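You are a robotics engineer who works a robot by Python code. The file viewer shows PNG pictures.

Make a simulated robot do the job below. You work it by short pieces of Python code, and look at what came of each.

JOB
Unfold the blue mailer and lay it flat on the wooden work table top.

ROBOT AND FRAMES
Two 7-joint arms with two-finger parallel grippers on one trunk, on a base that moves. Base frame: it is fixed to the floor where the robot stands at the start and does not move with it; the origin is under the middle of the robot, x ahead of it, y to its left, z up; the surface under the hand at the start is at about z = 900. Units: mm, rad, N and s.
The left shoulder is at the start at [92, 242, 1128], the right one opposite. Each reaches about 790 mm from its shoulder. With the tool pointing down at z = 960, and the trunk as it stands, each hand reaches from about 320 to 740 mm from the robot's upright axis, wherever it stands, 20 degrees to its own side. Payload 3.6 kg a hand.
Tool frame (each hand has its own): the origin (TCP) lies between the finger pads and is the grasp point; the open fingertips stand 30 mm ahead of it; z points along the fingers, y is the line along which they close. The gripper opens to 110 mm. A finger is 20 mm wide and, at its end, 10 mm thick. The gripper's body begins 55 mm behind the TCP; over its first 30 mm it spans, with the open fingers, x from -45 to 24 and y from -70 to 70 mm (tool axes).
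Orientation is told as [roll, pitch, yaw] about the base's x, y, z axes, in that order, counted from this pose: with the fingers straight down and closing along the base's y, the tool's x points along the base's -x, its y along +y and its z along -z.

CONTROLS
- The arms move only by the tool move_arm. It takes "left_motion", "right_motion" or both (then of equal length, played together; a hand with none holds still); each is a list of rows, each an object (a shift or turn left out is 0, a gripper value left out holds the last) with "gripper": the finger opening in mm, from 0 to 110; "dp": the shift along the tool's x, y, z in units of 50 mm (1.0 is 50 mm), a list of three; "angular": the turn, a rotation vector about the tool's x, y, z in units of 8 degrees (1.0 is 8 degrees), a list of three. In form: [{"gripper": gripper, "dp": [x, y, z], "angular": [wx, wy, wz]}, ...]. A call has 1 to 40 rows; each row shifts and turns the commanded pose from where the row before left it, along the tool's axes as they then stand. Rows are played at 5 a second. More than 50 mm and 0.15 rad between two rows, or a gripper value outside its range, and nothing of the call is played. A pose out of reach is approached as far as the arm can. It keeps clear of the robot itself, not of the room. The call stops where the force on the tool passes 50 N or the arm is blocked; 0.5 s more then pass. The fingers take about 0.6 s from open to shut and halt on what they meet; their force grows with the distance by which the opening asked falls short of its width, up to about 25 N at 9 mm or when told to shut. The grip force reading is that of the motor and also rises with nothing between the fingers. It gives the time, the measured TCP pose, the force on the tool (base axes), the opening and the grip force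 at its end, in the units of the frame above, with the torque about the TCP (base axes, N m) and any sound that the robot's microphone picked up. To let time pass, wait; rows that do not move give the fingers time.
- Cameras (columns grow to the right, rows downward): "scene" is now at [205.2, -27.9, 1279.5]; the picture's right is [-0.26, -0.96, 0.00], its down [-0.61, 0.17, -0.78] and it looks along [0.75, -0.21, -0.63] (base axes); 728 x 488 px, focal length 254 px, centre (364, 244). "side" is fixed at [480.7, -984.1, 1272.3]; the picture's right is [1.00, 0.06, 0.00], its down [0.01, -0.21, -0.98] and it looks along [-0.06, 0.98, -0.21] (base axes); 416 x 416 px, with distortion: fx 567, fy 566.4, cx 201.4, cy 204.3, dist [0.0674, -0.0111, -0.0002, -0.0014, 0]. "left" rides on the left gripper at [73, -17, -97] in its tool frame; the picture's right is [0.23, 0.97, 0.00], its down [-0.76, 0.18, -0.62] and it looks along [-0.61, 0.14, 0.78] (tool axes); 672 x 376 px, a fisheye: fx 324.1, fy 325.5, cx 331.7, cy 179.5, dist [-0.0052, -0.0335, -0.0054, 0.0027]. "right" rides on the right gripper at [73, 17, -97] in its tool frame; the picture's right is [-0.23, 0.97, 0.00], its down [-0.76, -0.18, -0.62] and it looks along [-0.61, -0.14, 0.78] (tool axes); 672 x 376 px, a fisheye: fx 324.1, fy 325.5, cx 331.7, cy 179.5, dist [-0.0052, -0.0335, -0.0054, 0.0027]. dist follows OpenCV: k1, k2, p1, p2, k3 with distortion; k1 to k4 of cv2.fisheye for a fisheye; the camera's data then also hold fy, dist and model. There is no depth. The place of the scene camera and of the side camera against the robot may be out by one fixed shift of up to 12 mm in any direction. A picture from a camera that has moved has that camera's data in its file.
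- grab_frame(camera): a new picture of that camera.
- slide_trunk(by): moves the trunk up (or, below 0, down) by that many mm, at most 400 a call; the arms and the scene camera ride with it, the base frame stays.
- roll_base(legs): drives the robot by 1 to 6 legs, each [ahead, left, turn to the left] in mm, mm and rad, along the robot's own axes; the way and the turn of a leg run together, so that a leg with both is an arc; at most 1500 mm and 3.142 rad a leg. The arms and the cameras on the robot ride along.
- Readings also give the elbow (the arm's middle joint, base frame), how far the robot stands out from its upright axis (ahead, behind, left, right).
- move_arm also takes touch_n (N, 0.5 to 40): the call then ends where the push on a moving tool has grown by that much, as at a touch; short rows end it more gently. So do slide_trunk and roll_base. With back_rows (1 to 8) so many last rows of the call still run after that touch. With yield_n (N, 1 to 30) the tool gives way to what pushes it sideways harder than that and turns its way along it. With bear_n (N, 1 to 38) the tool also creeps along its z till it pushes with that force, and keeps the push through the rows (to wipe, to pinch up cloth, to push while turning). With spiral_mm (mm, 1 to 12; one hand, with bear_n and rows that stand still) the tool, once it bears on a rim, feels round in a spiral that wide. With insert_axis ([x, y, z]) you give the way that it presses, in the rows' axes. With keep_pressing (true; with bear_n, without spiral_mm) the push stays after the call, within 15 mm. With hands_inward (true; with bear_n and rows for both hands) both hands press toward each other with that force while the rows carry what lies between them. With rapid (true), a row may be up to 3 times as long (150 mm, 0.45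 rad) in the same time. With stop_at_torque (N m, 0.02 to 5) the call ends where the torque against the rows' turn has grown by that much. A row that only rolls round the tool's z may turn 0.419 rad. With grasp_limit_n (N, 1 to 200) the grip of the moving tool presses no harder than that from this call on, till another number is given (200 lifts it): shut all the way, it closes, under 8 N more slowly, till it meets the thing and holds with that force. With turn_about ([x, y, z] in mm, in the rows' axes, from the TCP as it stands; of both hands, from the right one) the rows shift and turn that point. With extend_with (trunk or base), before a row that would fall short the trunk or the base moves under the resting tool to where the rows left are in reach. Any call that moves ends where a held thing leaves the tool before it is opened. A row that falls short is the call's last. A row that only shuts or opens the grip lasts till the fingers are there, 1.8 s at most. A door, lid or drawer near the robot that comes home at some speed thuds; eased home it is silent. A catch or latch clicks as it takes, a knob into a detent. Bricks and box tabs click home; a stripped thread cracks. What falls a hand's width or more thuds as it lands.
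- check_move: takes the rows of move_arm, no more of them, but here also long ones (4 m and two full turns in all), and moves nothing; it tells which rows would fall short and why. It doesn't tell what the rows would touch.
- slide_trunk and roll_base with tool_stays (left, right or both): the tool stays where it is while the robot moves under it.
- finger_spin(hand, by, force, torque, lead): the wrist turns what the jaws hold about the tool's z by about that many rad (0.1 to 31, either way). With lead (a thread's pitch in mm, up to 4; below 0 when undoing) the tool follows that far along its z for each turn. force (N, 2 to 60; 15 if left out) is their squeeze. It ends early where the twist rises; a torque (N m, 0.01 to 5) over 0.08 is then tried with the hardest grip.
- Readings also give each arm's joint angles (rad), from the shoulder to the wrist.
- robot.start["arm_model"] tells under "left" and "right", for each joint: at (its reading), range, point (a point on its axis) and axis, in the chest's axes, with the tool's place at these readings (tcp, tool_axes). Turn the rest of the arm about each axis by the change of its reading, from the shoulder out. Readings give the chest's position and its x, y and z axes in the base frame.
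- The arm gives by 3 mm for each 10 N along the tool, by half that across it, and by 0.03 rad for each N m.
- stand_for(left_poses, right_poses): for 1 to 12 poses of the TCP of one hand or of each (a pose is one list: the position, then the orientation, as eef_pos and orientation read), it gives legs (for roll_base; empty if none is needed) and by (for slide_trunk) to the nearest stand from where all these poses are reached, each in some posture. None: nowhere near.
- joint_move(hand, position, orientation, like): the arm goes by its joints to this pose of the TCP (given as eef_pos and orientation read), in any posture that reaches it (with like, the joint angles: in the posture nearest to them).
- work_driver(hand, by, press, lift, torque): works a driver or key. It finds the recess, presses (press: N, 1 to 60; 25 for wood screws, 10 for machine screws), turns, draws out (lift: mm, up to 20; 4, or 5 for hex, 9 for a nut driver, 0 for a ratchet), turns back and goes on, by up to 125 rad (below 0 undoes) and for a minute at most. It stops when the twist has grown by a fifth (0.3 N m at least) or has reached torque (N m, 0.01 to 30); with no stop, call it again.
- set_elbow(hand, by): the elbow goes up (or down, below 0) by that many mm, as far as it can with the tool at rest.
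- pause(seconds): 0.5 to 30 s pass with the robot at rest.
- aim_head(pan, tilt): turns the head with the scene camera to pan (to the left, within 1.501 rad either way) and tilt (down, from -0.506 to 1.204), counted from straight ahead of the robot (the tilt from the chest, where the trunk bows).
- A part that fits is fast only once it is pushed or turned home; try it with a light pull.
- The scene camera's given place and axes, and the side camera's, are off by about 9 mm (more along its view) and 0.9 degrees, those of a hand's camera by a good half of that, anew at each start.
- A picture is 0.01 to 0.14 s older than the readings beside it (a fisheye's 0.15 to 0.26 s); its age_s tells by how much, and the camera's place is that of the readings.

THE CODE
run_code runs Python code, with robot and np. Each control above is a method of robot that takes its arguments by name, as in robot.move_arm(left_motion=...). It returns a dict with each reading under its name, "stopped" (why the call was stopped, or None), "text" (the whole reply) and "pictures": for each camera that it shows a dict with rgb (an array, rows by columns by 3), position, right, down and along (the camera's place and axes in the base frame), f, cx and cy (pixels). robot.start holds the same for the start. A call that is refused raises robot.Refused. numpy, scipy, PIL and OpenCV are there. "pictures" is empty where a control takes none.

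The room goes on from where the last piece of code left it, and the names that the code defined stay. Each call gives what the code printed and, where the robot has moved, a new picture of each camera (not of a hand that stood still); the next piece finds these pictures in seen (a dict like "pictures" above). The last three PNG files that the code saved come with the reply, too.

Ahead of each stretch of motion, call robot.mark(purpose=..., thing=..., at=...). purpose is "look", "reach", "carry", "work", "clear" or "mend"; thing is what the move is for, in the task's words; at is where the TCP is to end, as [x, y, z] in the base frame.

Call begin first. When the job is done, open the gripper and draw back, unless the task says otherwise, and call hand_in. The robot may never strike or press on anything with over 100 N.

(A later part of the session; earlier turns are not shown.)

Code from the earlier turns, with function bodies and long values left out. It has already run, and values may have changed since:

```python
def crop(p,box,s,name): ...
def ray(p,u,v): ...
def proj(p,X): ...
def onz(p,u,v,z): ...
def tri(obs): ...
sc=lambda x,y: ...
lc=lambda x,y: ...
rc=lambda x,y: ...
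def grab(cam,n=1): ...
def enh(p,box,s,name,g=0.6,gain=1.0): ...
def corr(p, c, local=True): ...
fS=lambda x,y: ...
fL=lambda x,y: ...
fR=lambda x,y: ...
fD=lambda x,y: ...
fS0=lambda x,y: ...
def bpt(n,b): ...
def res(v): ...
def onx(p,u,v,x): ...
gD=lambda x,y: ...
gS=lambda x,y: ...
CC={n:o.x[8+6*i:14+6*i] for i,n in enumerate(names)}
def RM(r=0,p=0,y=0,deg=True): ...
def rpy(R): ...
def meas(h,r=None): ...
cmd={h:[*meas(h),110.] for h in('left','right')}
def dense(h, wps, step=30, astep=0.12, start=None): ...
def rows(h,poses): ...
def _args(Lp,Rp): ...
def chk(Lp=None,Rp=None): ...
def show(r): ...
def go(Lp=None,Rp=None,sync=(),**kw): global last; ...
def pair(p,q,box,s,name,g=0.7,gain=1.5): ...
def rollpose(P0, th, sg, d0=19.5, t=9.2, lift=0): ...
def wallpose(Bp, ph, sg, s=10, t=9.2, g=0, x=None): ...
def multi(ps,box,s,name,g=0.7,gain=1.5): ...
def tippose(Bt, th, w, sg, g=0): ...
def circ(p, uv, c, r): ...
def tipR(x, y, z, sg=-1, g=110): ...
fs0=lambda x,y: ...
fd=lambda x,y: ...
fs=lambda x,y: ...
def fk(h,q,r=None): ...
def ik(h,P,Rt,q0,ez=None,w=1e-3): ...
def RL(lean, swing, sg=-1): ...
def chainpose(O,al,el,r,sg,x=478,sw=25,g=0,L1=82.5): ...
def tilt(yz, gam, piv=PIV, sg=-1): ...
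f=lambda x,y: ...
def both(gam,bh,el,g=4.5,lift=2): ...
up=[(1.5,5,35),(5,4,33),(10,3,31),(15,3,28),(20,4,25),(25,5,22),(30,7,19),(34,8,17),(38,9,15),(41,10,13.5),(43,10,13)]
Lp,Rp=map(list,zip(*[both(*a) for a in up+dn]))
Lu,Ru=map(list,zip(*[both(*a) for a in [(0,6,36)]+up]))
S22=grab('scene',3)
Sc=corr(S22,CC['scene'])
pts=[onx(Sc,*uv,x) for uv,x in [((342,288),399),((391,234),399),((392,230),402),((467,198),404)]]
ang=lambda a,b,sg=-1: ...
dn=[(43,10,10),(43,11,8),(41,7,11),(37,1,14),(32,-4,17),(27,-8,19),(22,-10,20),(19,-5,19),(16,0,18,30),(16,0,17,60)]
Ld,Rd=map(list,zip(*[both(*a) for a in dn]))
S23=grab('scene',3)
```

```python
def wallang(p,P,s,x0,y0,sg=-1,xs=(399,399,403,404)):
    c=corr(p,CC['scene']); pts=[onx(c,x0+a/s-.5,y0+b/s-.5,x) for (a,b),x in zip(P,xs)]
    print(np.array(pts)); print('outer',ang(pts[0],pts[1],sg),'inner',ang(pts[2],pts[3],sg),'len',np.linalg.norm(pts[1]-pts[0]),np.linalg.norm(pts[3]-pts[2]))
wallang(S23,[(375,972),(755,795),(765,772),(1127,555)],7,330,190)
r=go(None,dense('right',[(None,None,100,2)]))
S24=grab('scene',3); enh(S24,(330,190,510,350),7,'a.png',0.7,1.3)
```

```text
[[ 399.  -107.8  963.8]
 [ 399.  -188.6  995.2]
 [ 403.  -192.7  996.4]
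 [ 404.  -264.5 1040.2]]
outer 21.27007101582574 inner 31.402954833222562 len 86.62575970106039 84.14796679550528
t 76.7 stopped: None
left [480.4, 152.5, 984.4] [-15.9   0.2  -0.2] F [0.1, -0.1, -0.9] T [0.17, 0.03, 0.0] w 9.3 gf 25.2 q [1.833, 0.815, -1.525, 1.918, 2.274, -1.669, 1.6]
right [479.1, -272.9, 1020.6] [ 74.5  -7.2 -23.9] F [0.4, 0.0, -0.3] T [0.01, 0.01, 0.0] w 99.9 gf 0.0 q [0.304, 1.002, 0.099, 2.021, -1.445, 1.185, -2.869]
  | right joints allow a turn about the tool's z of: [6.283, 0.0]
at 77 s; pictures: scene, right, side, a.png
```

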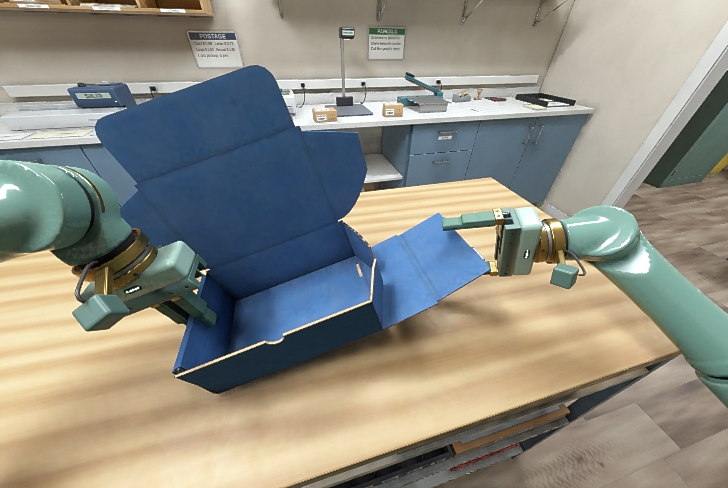

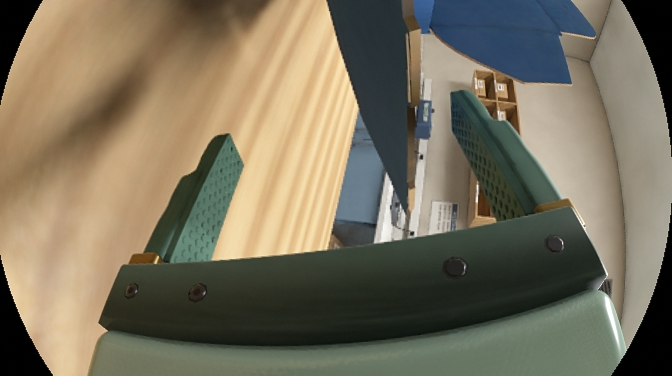

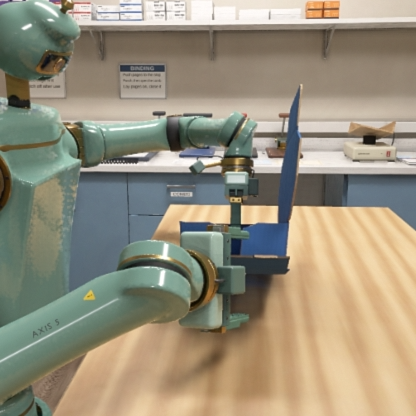

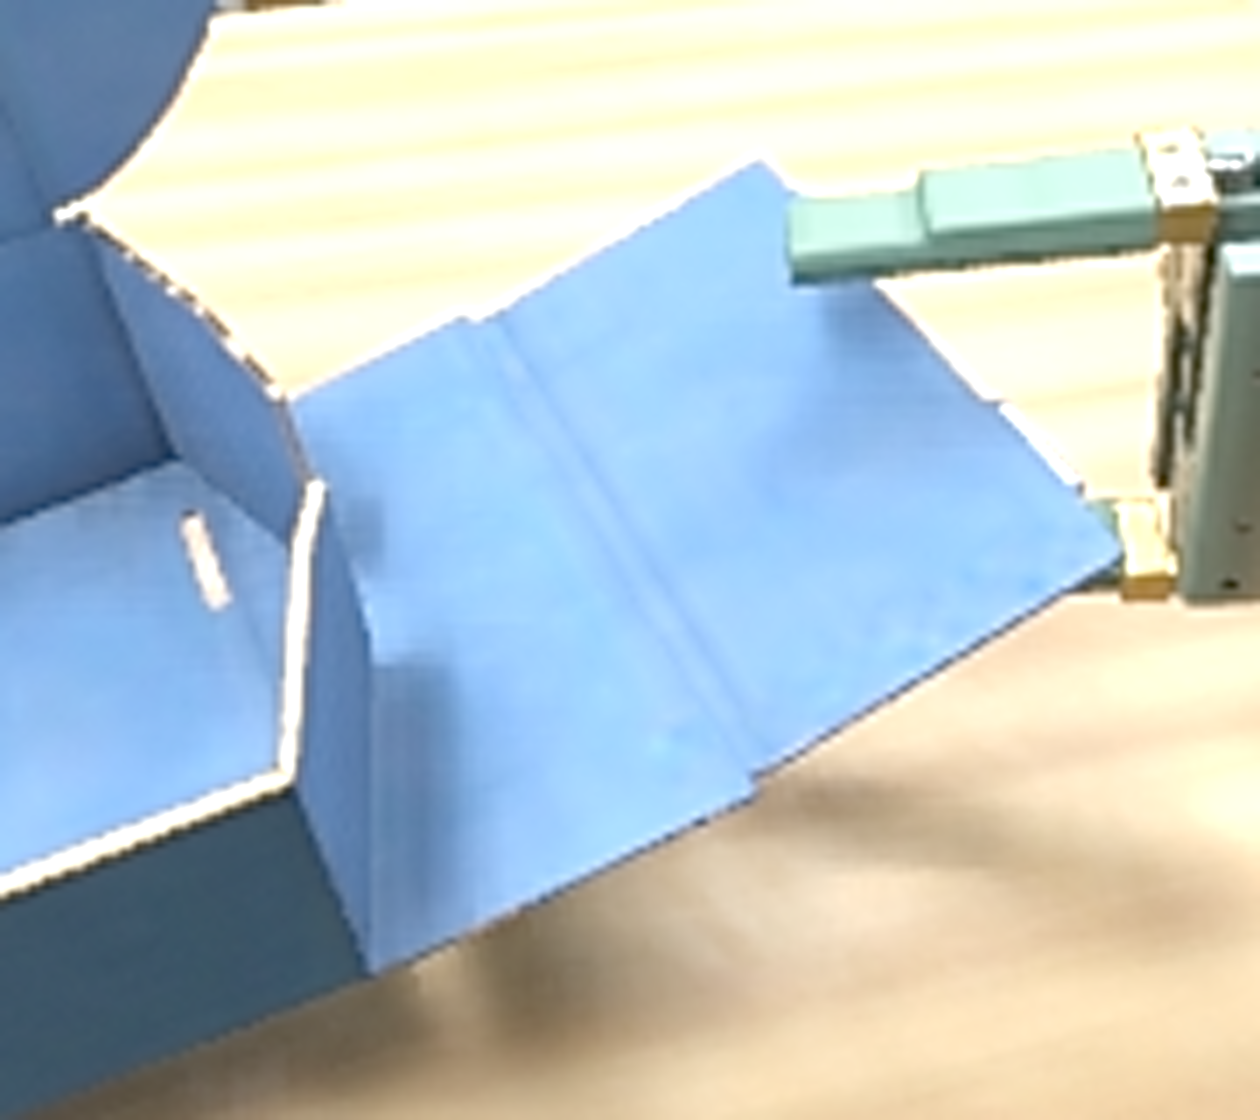

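```python
up=[(17,2,20,50),(19,3,19,4.5),(23,4,17),(28,5,15),(33,7,12),(38,9,9),(42,10,6),(45,11,3),(46,11,0)]
dn=[(44,7,3),(40,1,6),(36,-6,9),(32,-13,11),(28,-19,12),(26,-20,12),(22,-12,14),(18,-3,15,30),(15,0,15,70)]
Lu,Ru=map(list,zip(*[both(*a) for a in up+dn]))
t=robot.check_move(**_args(Lu,Ru))['text']; print(t)
print([round(float(np.linalg.norm(a[0]-b[0]))) for a,b in zip(Ru,Ru[1:])])
if t.startswith('every row'):
    robot.mark(purpose='work',thing='creases of the right side wall of the blue mailer: bend them back',at=Ru[len(up)-1][0].tolist())
    r=go(Lu[:len(up)],Ru[:len(up)])
    S25=grab('scene',3); enh(S25,(300,110,480,290),7,'a.png',0.7,1.3)
```

```text
every row is in reach
[12, 22, 28, 29, 29, 22, 16, 4, 15, 30, 31, 31, 31, 13, 10, 9, 13]
t 79.5 stopped: None
left [479.6, 190.4, 963.7] [-46.5   0.2  -0.1] F [0.3, -2.9, 0.8] T [-0.27, 0.06, 0.0] w 9.3 gf 25.0 q [1.459, 1.098, -1.292, 1.885, 2.429, -1.274, 0.967]
right [479.3, -172.5, 1157.9] [ 89.8   0.3 -25. ] F [-0.2, 3.2, -2.4] T [-0.21, 0.02, 0.03] w 2.8 gf 15.7 q [0.747, 0.85, -0.119, 2.199, -1.595, 0.967, -2.183]
  | left joints allow a turn about the tool's z of: [5.061, -2.443]
  | right joints allow a turn about the tool's z of: [5.236, -0.698]
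at 80 s; pictures: scene, right, left, side, a.png
```

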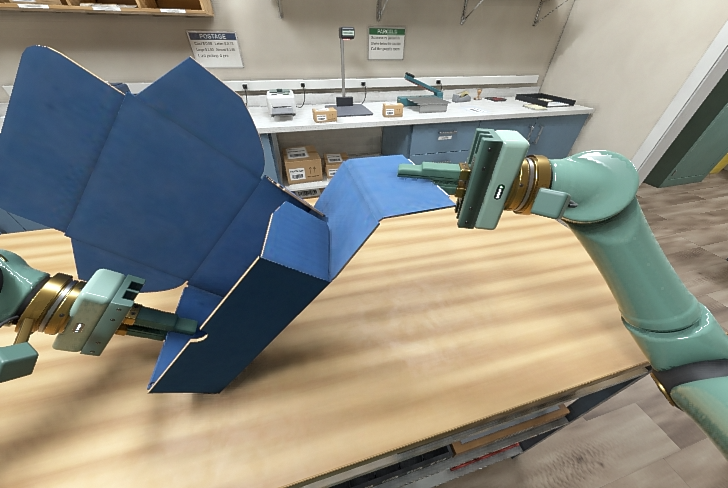

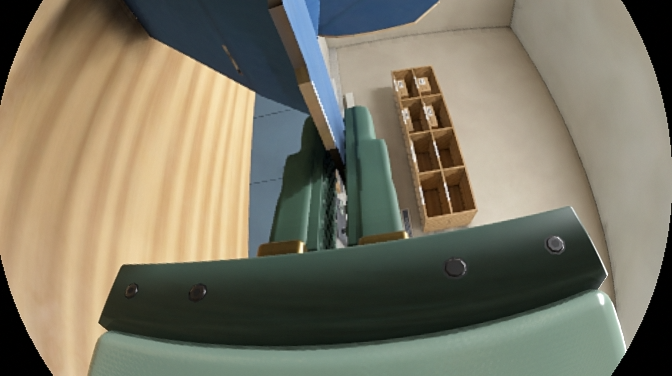

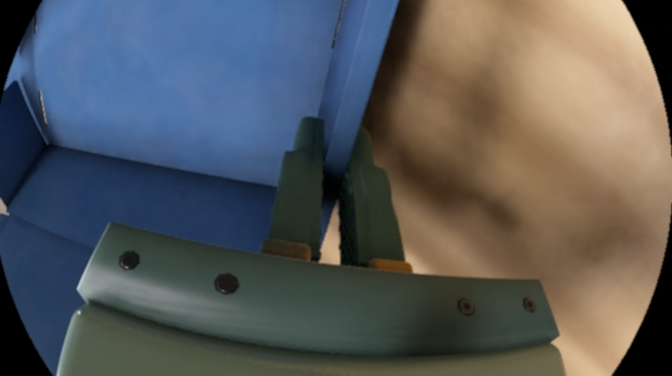

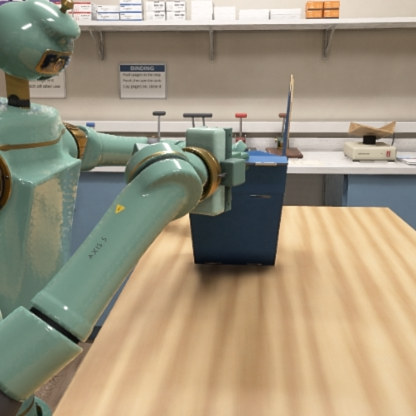

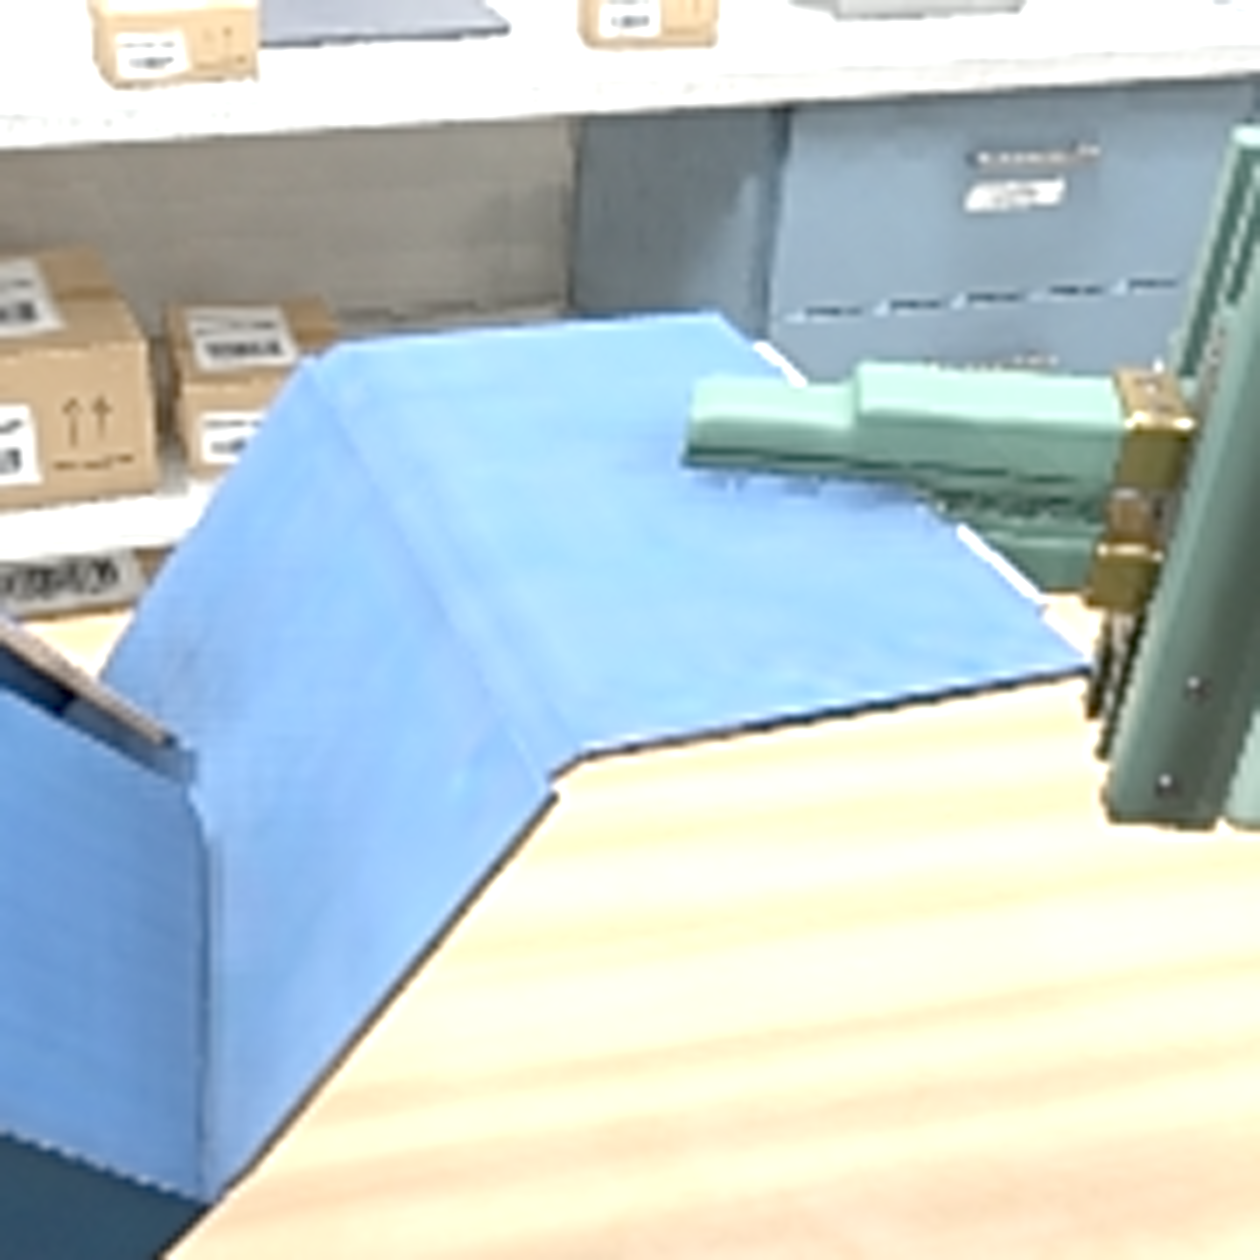

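```python
wallang(S25,[(215,1203),(557,795),(585,757),(1090,670)],7,300,110)
dn=[(45,9,2,8),(41,2,6,8),(36,-6,9,8),(32,-13,11,8),(28,-19,11,8),(26,-21,10,8),(22,-12,13,12),(18,-3,15,40),(15,0,15,80)]
Ld,Rd=map(list,zip(*[both(*a) for a in dn]))
robot.mark(purpose='work',thing='foot crease of the right side wall of the blue mailer: bend it back',at=Rd[-1][0].tolist())
r=go(Ld,Rd)
S26=grab('scene',3); enh(S26,(330,190,510,350),7,'a.png',0.7,1.3)
```

```text
[[ 399.   -39.4 1083.2]
 [ 399.   -92.8 1151.6]
 [ 403.   -98.2 1154.5]
 [ 404.  -178.4 1156.1]]
outer 51.99320738199723 inner 1.1324629161844513 len 86.78528471519749 80.26913785150028
t 81.8 stopped: None
left [480.5, 150.1, 983.1] [-14.6   0.3   0.3] F [0.1, 0.3, 0.2] T [0.16, -0.01, 0.03] w 9.3 gf 24.8 q [1.84, 0.796, -1.527, 1.915, 2.274, -1.695, 1.639]
right [480.0, -275.9, 1013.1] [ 76.7  -6.2 -24. ] F [0.1, -0.1, -0.3] T [0.0, 0.0, 0.0] w 79.9 gf 0.1 q [0.283, 0.969, 0.11, 1.995, -1.417, 1.196, -2.92]
  | left joints allow a turn about the tool's z of: [5.411, -2.094]
  | right joints allow a turn about the tool's z of: [6.283, 0.0]
at 82 s; pictures: scene, right, left, side, a.png
```

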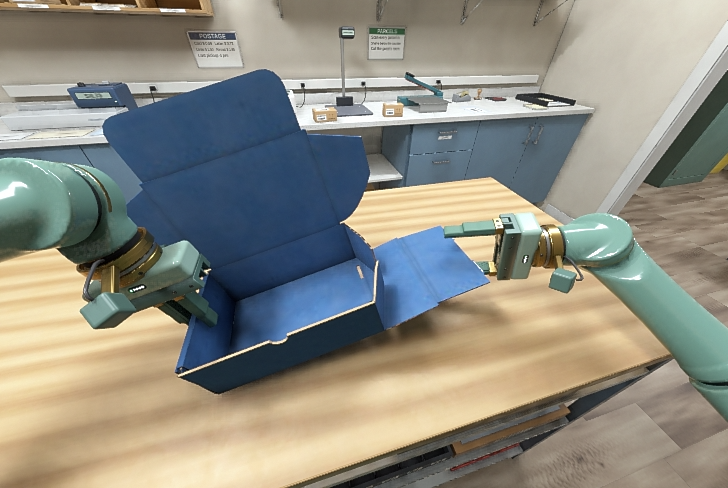

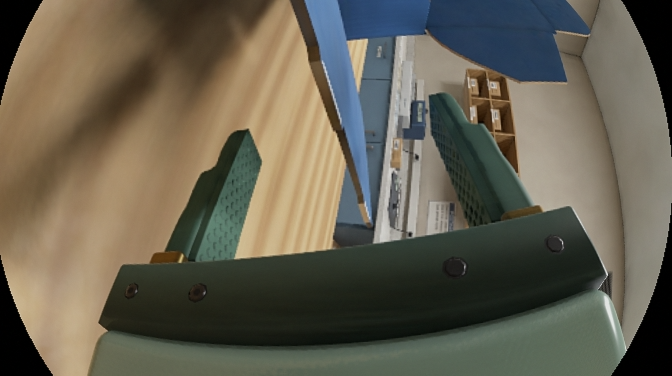

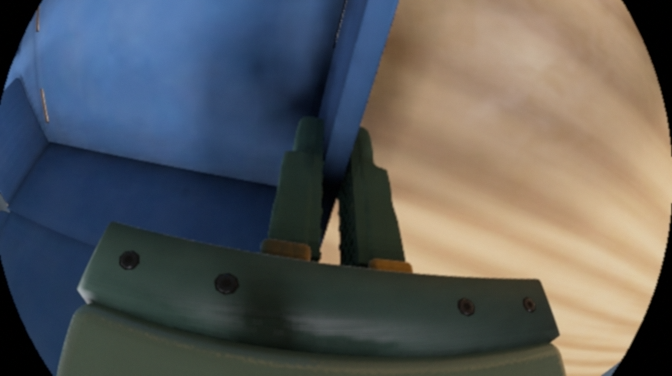

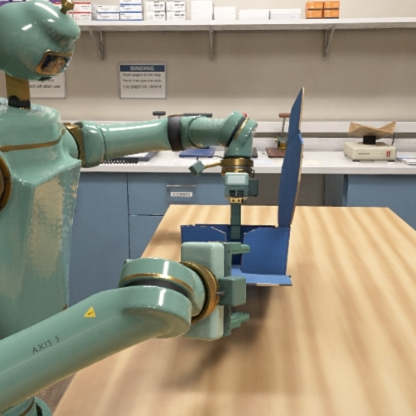

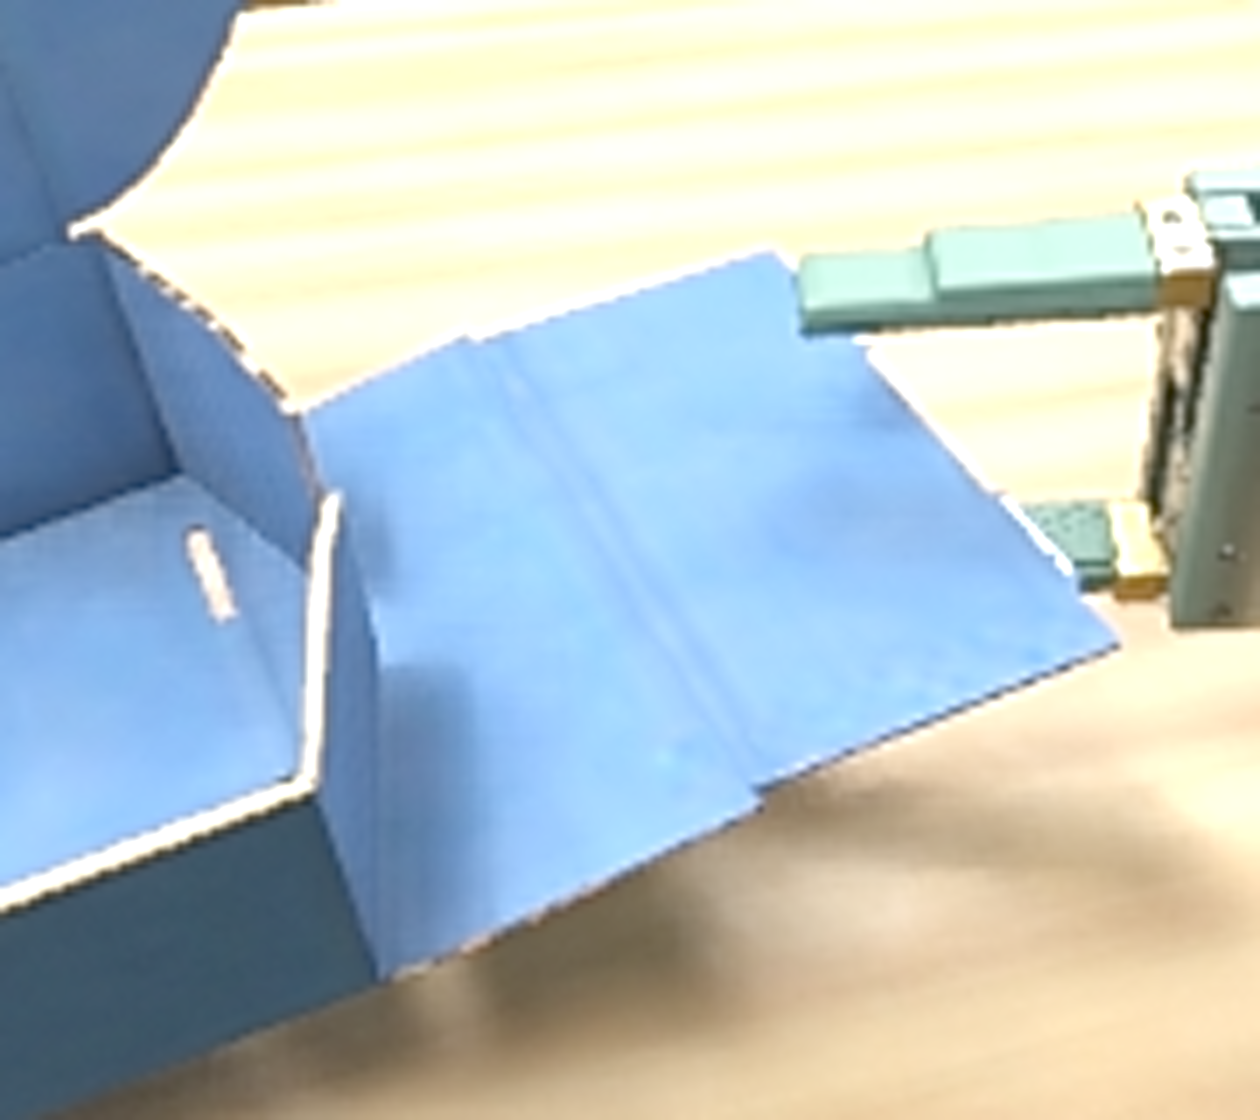

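```python
wallang(S26,[(383,982),(762,803),(775,783),(1120,645)],7,330,190)
c=cmd['right']; zt=c[1][:,2]
Rp=dense('right',[(c[0]-50*zt,None,70,2),((452,-300,1055),RL(55,20),40,3),((450,-200,1060),RL(22,8),10,5),((450,-118,1030),RM(),3,4)])
Lp=[both(g,0,0)[0] for g in (15,15,14,11.5,9,6.5,4,2,0.5,0)]
Lp[-1]=(np.array([480,128.3,985.5]),RM(),0)
robot.mark(purpose='reach',thing='right front ear of the blue mailer',at=[450,-118,1030])
r=go(Lp,Rp)
S27=grab('scene',3); enh(S27,(340,230,500,370),7,'a.png',0.7,1.3)
```

```text
[[ 399.  -109.7  959.1]
 [ 399.  -190.6  991.6]
 [ 403.  -195.8  991.5]
 [ 404.  -273.3 1010.9]]
outer 21.889694856831422 inner 14.084455298913436 len 87.20074193302246 79.91311963904766
t 85.3 stopped: None
left [480.0, 129.2, 985.4] [-0.2  0.1  0.1] F [0.0, -0.5, 1.6] T [0.09, 0.18, 0.04] w 9.3 gf 24.7 q [1.967, 0.602, -1.669, 1.861, 2.32, -1.857, 1.84]
right [451.1, -117.6, 1029.3] [ 0.  -0.1  0.1] F [-0.4, 0.3, 0.0] T [0.0, -0.02, -0.01] w 3.7 gf 0.0 q [1.784, 0.565, -1.288, 1.93, -2.316, 2.325, -2.62]
  | left joints allow a turn about the tool's z of: [5.411, -1.745]
  | right joints allow a turn about the tool's z of: [5.934, -0.524]
at 85 s; pictures: scene, right, left, side, a.png
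```

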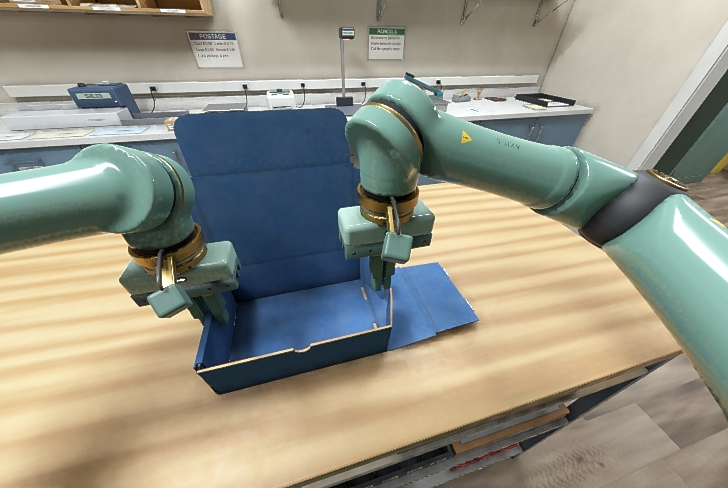

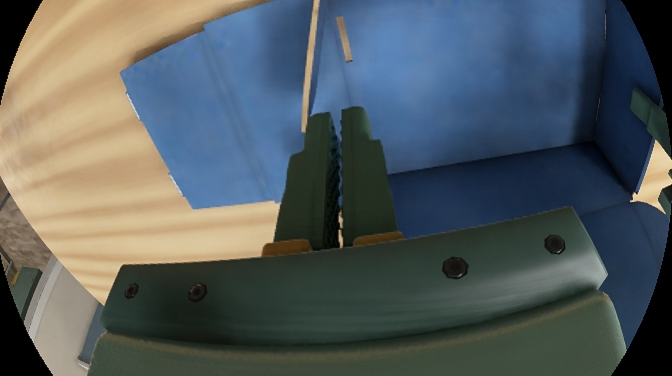

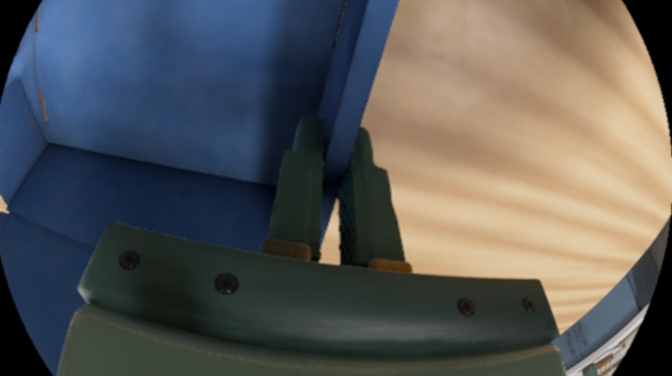

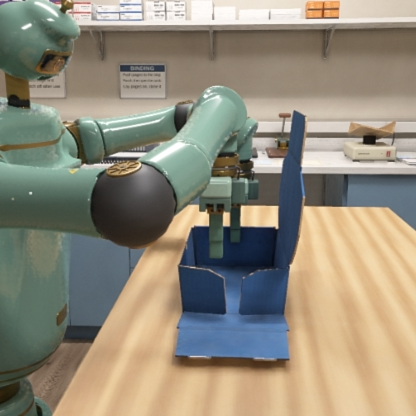

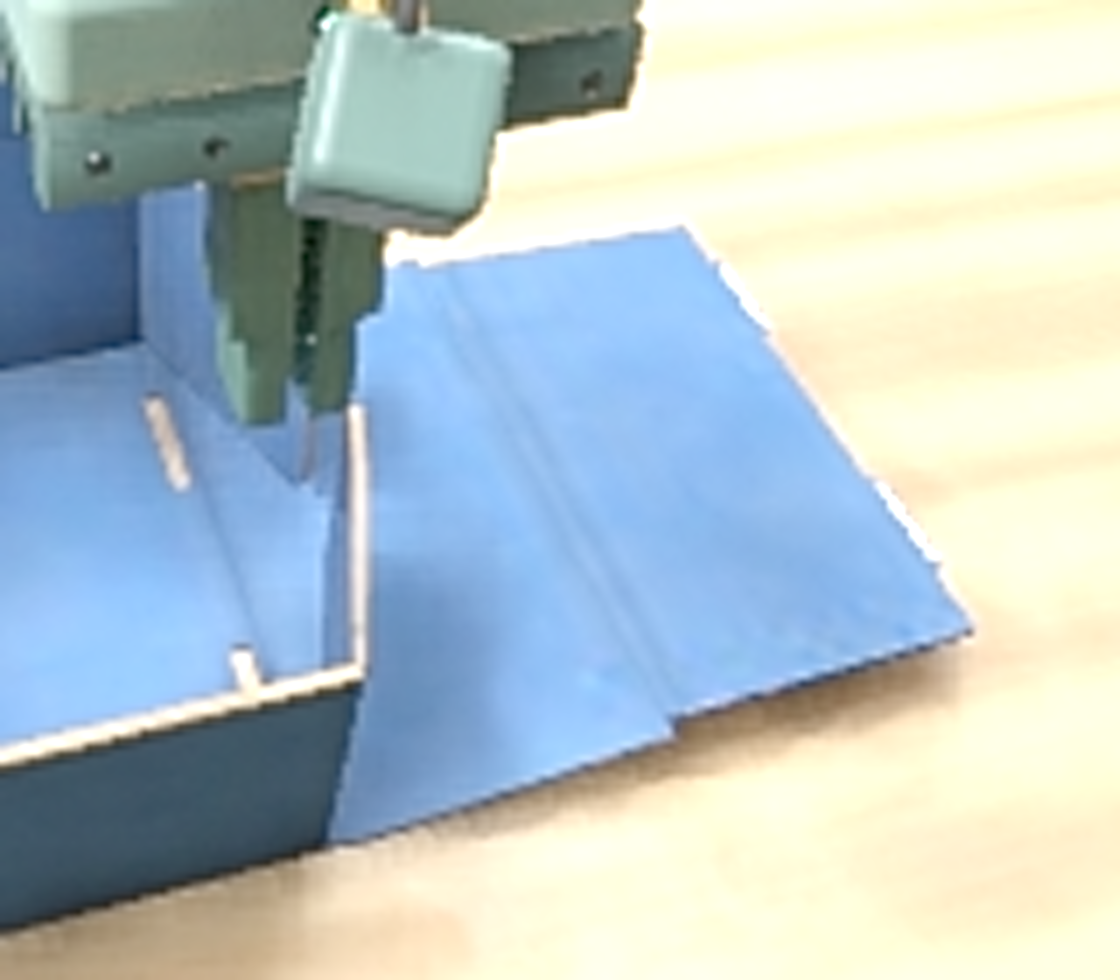

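```python
Sc=corr(S27,CC['scene']); f=lambda x,y:(340+x/7-.5,230+y/7-.5)
print(onz(Sc,*f(360,668),982.5),onz(Sc,*f(330,847),901))
def earpose(Hxy,phi,fx,sg,r=50,zt=955,pitch=0,hy=11.5,g=3):
    # fx=+1 front ear (points to +x when folded), -1 back ear
    a=np.radians(phi); d=np.array([fx*np.cos(a),sg*np.sin(a)]); n=np.array([fx*np.sin(a),-sg*np.cos(a)])
    m=1.5+10*np.cos(np.radians(pitch))*abs(n[0])+hy*abs(n[1])
    T=np.r_[np.array(Hxy)+r*d+m*n,zt]; R=RL(0,pitch)
    return (T-30*R[:,2],R,g)
HF=(394.5,-118)
Rp=dense('right',[(earpose(HF,4,1,-1)[0],None,3,2)])+[earpose(HF,ph,1,-1) for ph in (20,40,60,78,94,107,116,116,100,75)]
robot.mark(purpose='work',thing='right front ear of the blue mailer: open it out',at=earpose(HF,116,1,-1)[0].tolist())
r=go(None,Rp[:-2])
S28=grab('scene',2); D28=grab('side',2)
r=go(None,Rp[-2:]+dense('right',[((470,-118,985),None,3,2)],start=Rp[-1]))
S29=grab('scene',3); pair(S28,S29,(350,260,470,380),6,'a.png',0.7,1.3)
```

```text
[ 390.2 -115.3  982.5] [ 396.5 -116.7  901. ]
t 87.5 stopped: None
left [479.9, 129.2, 985.4] [-0.2 -0.1 -0.1] F [-0.5, -0.7, 2.7] T [0.12, 0.22, -0.18] w 9.3 gf 25.3 q [1.965, 0.602, -1.669, 1.861, 2.318, -1.857, 1.834]
right [387.6, -169.8, 985.8] [ 0.1 -0.2  0.1] F [1.1, -0.6, 0.6] T [0.0, 0.0, -0.01] w 3.7 gf 0.1 q [1.639, 0.799, -1.255, 2.271, -2.314, 2.257, -2.491]
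  | right joints allow a turn about the tool's z of: [5.934, -0.698]
t 88.7 stopped: None
left [480.4, 129.4, 985.4] [-0.3  0.   0.1] F [0.1, 0.4, 3.9] T [0.07, 0.35, -0.11] w 9.3 gf 24.8 q [1.972, 0.602, -1.669, 1.861, 2.323, -1.861, 1.841]
right [471.3, -117.6, 985.5] [-0.1  0.1  0.2] F [0.1, 0.5, -0.4] T [-0.02, 0.03, 0.01] w 3.7 gf 0.0 q [1.707, 0.562, -1.342, 1.878, -2.351, 2.22, -2.621]
  | right joints allow a turn about the tool's z of: [5.934, -0.524]
at 89 s; pictures: scene, right, side, a.png
```

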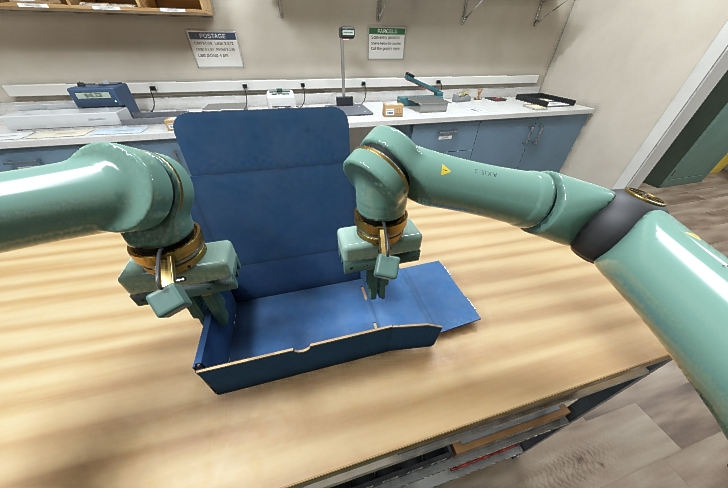

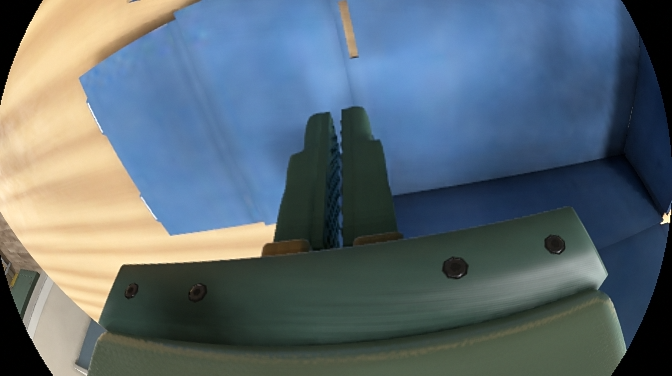

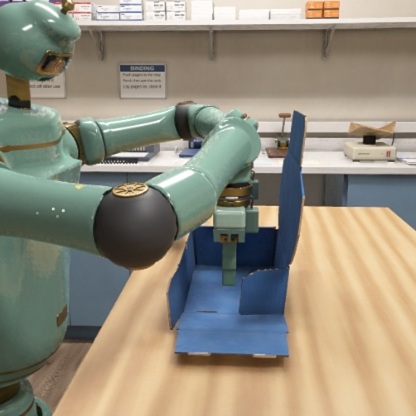

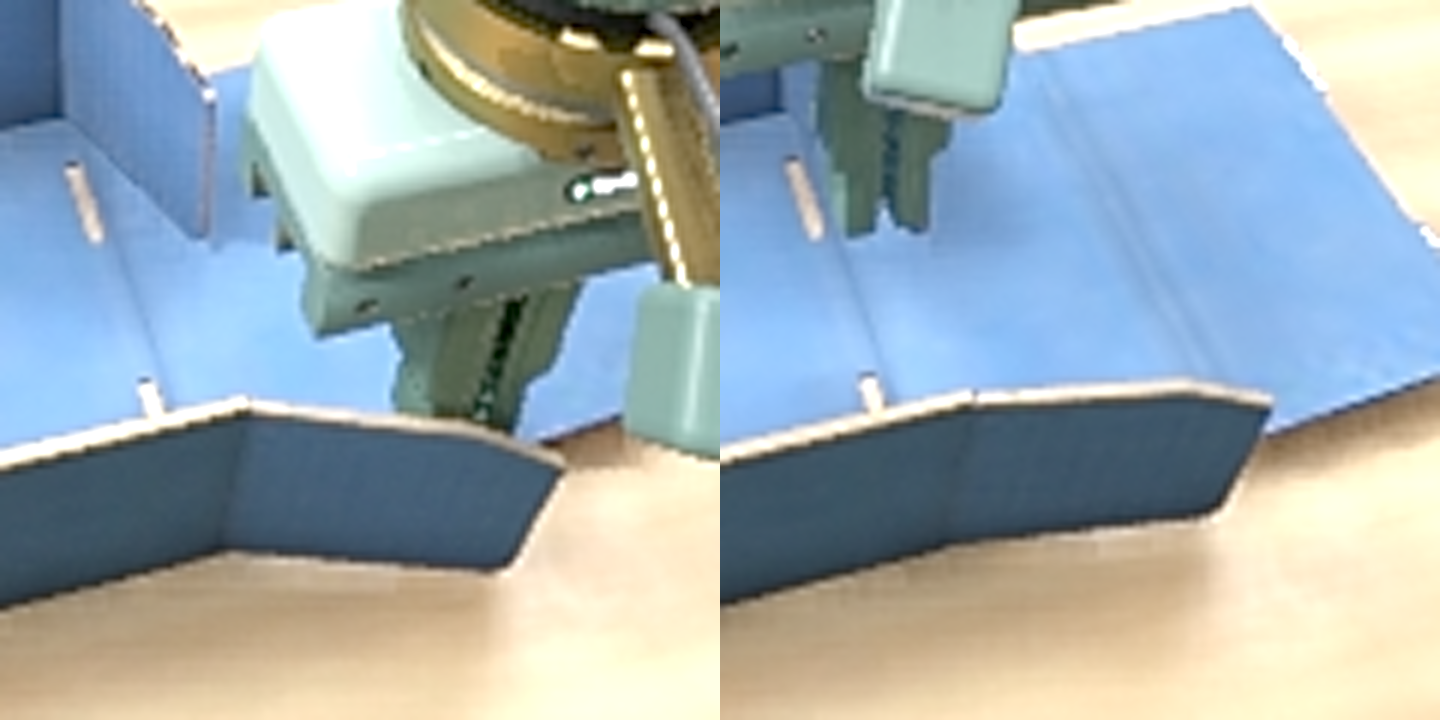

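```python
for p,a,b in ((S28,(245,402),(465,427)),(S29,(255,395),(470,385))):
    c=corr(p,CC['scene']); A,B=[onz(c,350+x/6-.5,260+y/6-.5,982) for x,y in (a,b)]; print(A,B,np.degrees(np.arctan2(-(B-A)[1],(B-A)[0])))
Dc=corr(seen['side'],CC['side'])
def ony(p,u,v,y):
    o,d=ray(p,u,v); return o+d*(y-o[1])/d[1]
print(ony(Dc,289.5,266,-118),ony(Dc,304.5,203,-182),ony(Dc,301,232,-182))
HB=(565,-118.5)
Rp=[earpose(HB,ph,-1,-1,pitch=pt,zt=z) for ph,pt,z in [(2,5,955),(20,11,955),(40,18,955),(60,25,955),(78,31,955),(93,35,955),(105,37,955),(113,37,955),(113,37,955)]]
back=[earpose(HB,ph,-1,-1,pitch=pt) for ph,pt in [(97,35),(75,29),(55,22)]]
home=dense('right',[((490,-90,985),RL(0,10),30,2),((477,-45,975),RM(),70,2),((476,-32,942),RM(),80,3)],start=back[-1])
t=robot.check_move(**_args(None,Rp+back+home))['text']; print(t)
if t.startswith('every row'):
    robot.mark(purpose='work',thing='right back ear of the blue mailer: open it out',at=Rp[-1][0].tolist())
    r=go(None,Rp)
    S30=grab('scene',2); enh(S30,(330,180,480,330),6,'a.png',0.7,1.3)
```

```text
[ 388.3 -113.9  982. ] [ 369.1 -160.2  982. ] 112.48460162594459
[ 389.3 -116.1  982. ] [ 378.8 -165.3  982. ] 102.05331292357432
[ 567.5 -118.   983.8] [ 579.8 -182.  1099.5] [ 576.2 -182.  1056.6]
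every row is in reach
t 90.6 stopped: None
left [480.3, 129.3, 985.4] [-0.3 -0.1  0.3] F [-1.4, 1.2, 2.1] T [0.0, -0.16, 0.1] w 9.3 gf 24.6 q [1.976, 0.602, -1.669, 1.862, 2.325, -1.861, 1.847]
right [554.5, -170.6, 979.2] [  0.5 -36.9  -0.1] F [-0.5, 0.6, 0.2] T [-0.03, 0.01, -0.02] w 3.7 gf 0.0 q [1.747, 0.782, -1.524, 2.073, -2.717, 1.714, -2.34]
  | right joints allow a turn about the tool's z of: [5.411, -1.396]
at 91 s; pictures: scene, right, side, a.png
```

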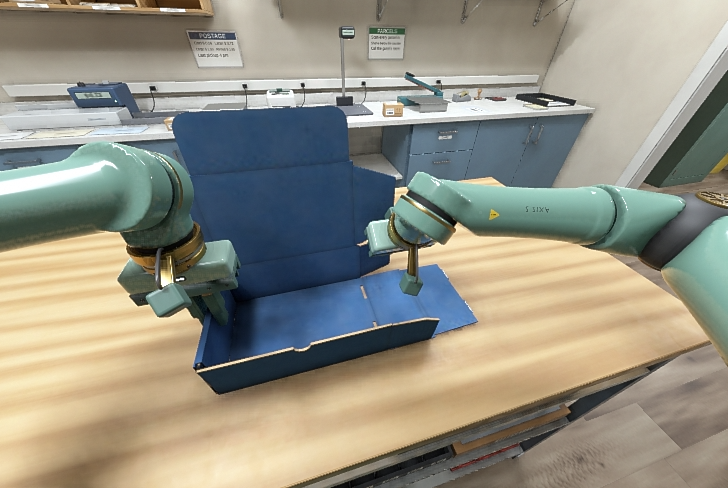

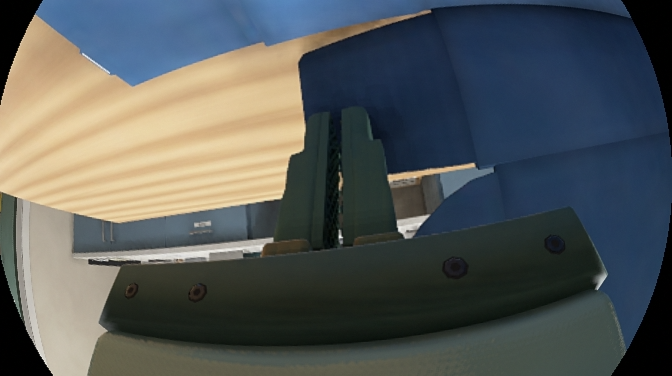

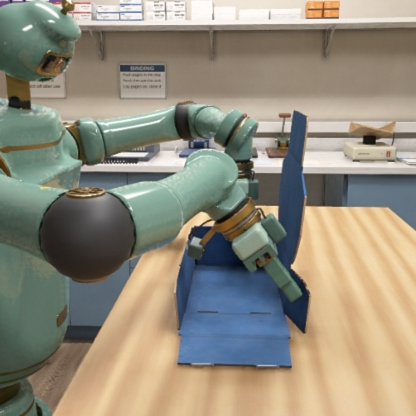

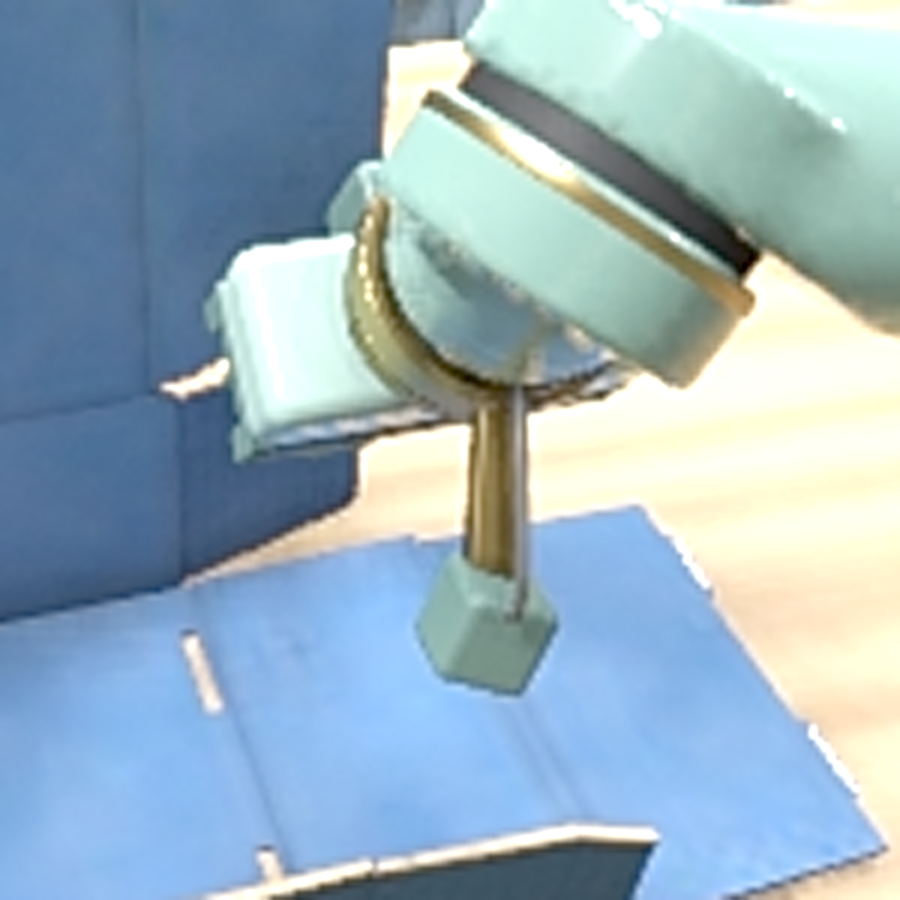

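```python
robot.mark(purpose='reach',thing='floor of the blue mailer',at=[476,-32,942])
r=go(None,back+home)
robot.mark(purpose='work',thing='hold the blue mailer down by its floor',at=[476,-32,933])
r=go(None,dense('right',[(None,None,None,5)]),bear_n=20,keep_pressing=True,sync=('right',))
S31=grab('scene',3); enh(S31,(170,200,500,400),4.5,'a.png',0.7,1.3)
RA=grab('right',4); enh(RA,(500,0,672,330),3.5,'b.png',0.7,2)
```

```text
t 93.0 stopped: None
left [480.1, 129.3, 985.4] [-0.3 -0.1  0.1] F [1.1, 0.4, 0.3] T [0.11, 0.15, -0.01] w 9.3 gf 24.8 q [1.974, 0.602, -1.669, 1.862, 2.323, -1.859, 1.841]
right [478.2, -34.2, 943.7] [0.  0.3 0.1] F [0.7, 1.5, -0.9] T [0.01, 0.01, 0.02] w 80.6 gf 0.0 q [1.733, 0.316, -1.503, 1.709, -2.262, 2.002, -2.414]
  | right joints allow a turn about the tool's z of: [5.76, -0.698]
t 94.2 stopped: None
left [480.1, 129.4, 985.4] [-0.3 -0.1  0.2] F [3.7, 0.3, 0.8] T [0.06, -0.03, -0.05] w 9.3 gf 25.0 q [1.97, 0.602, -1.669, 1.857, 2.323, -1.859, 1.84]
right [478.6, -34.1, 932.0] [-0.1 -0.1  0.1] F [-0.8, 0.1, 20.4] T [-0.07, 0.01, 0.0] w 80.5 gf 0.1 q [1.712, 0.316, -1.515, 1.709, -2.272, 1.974, -2.402]
  | right joints allow a turn about the tool's z of: [5.76, -0.698]
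at 94 s; pictures: scene, right, side, a.png, b.png
```

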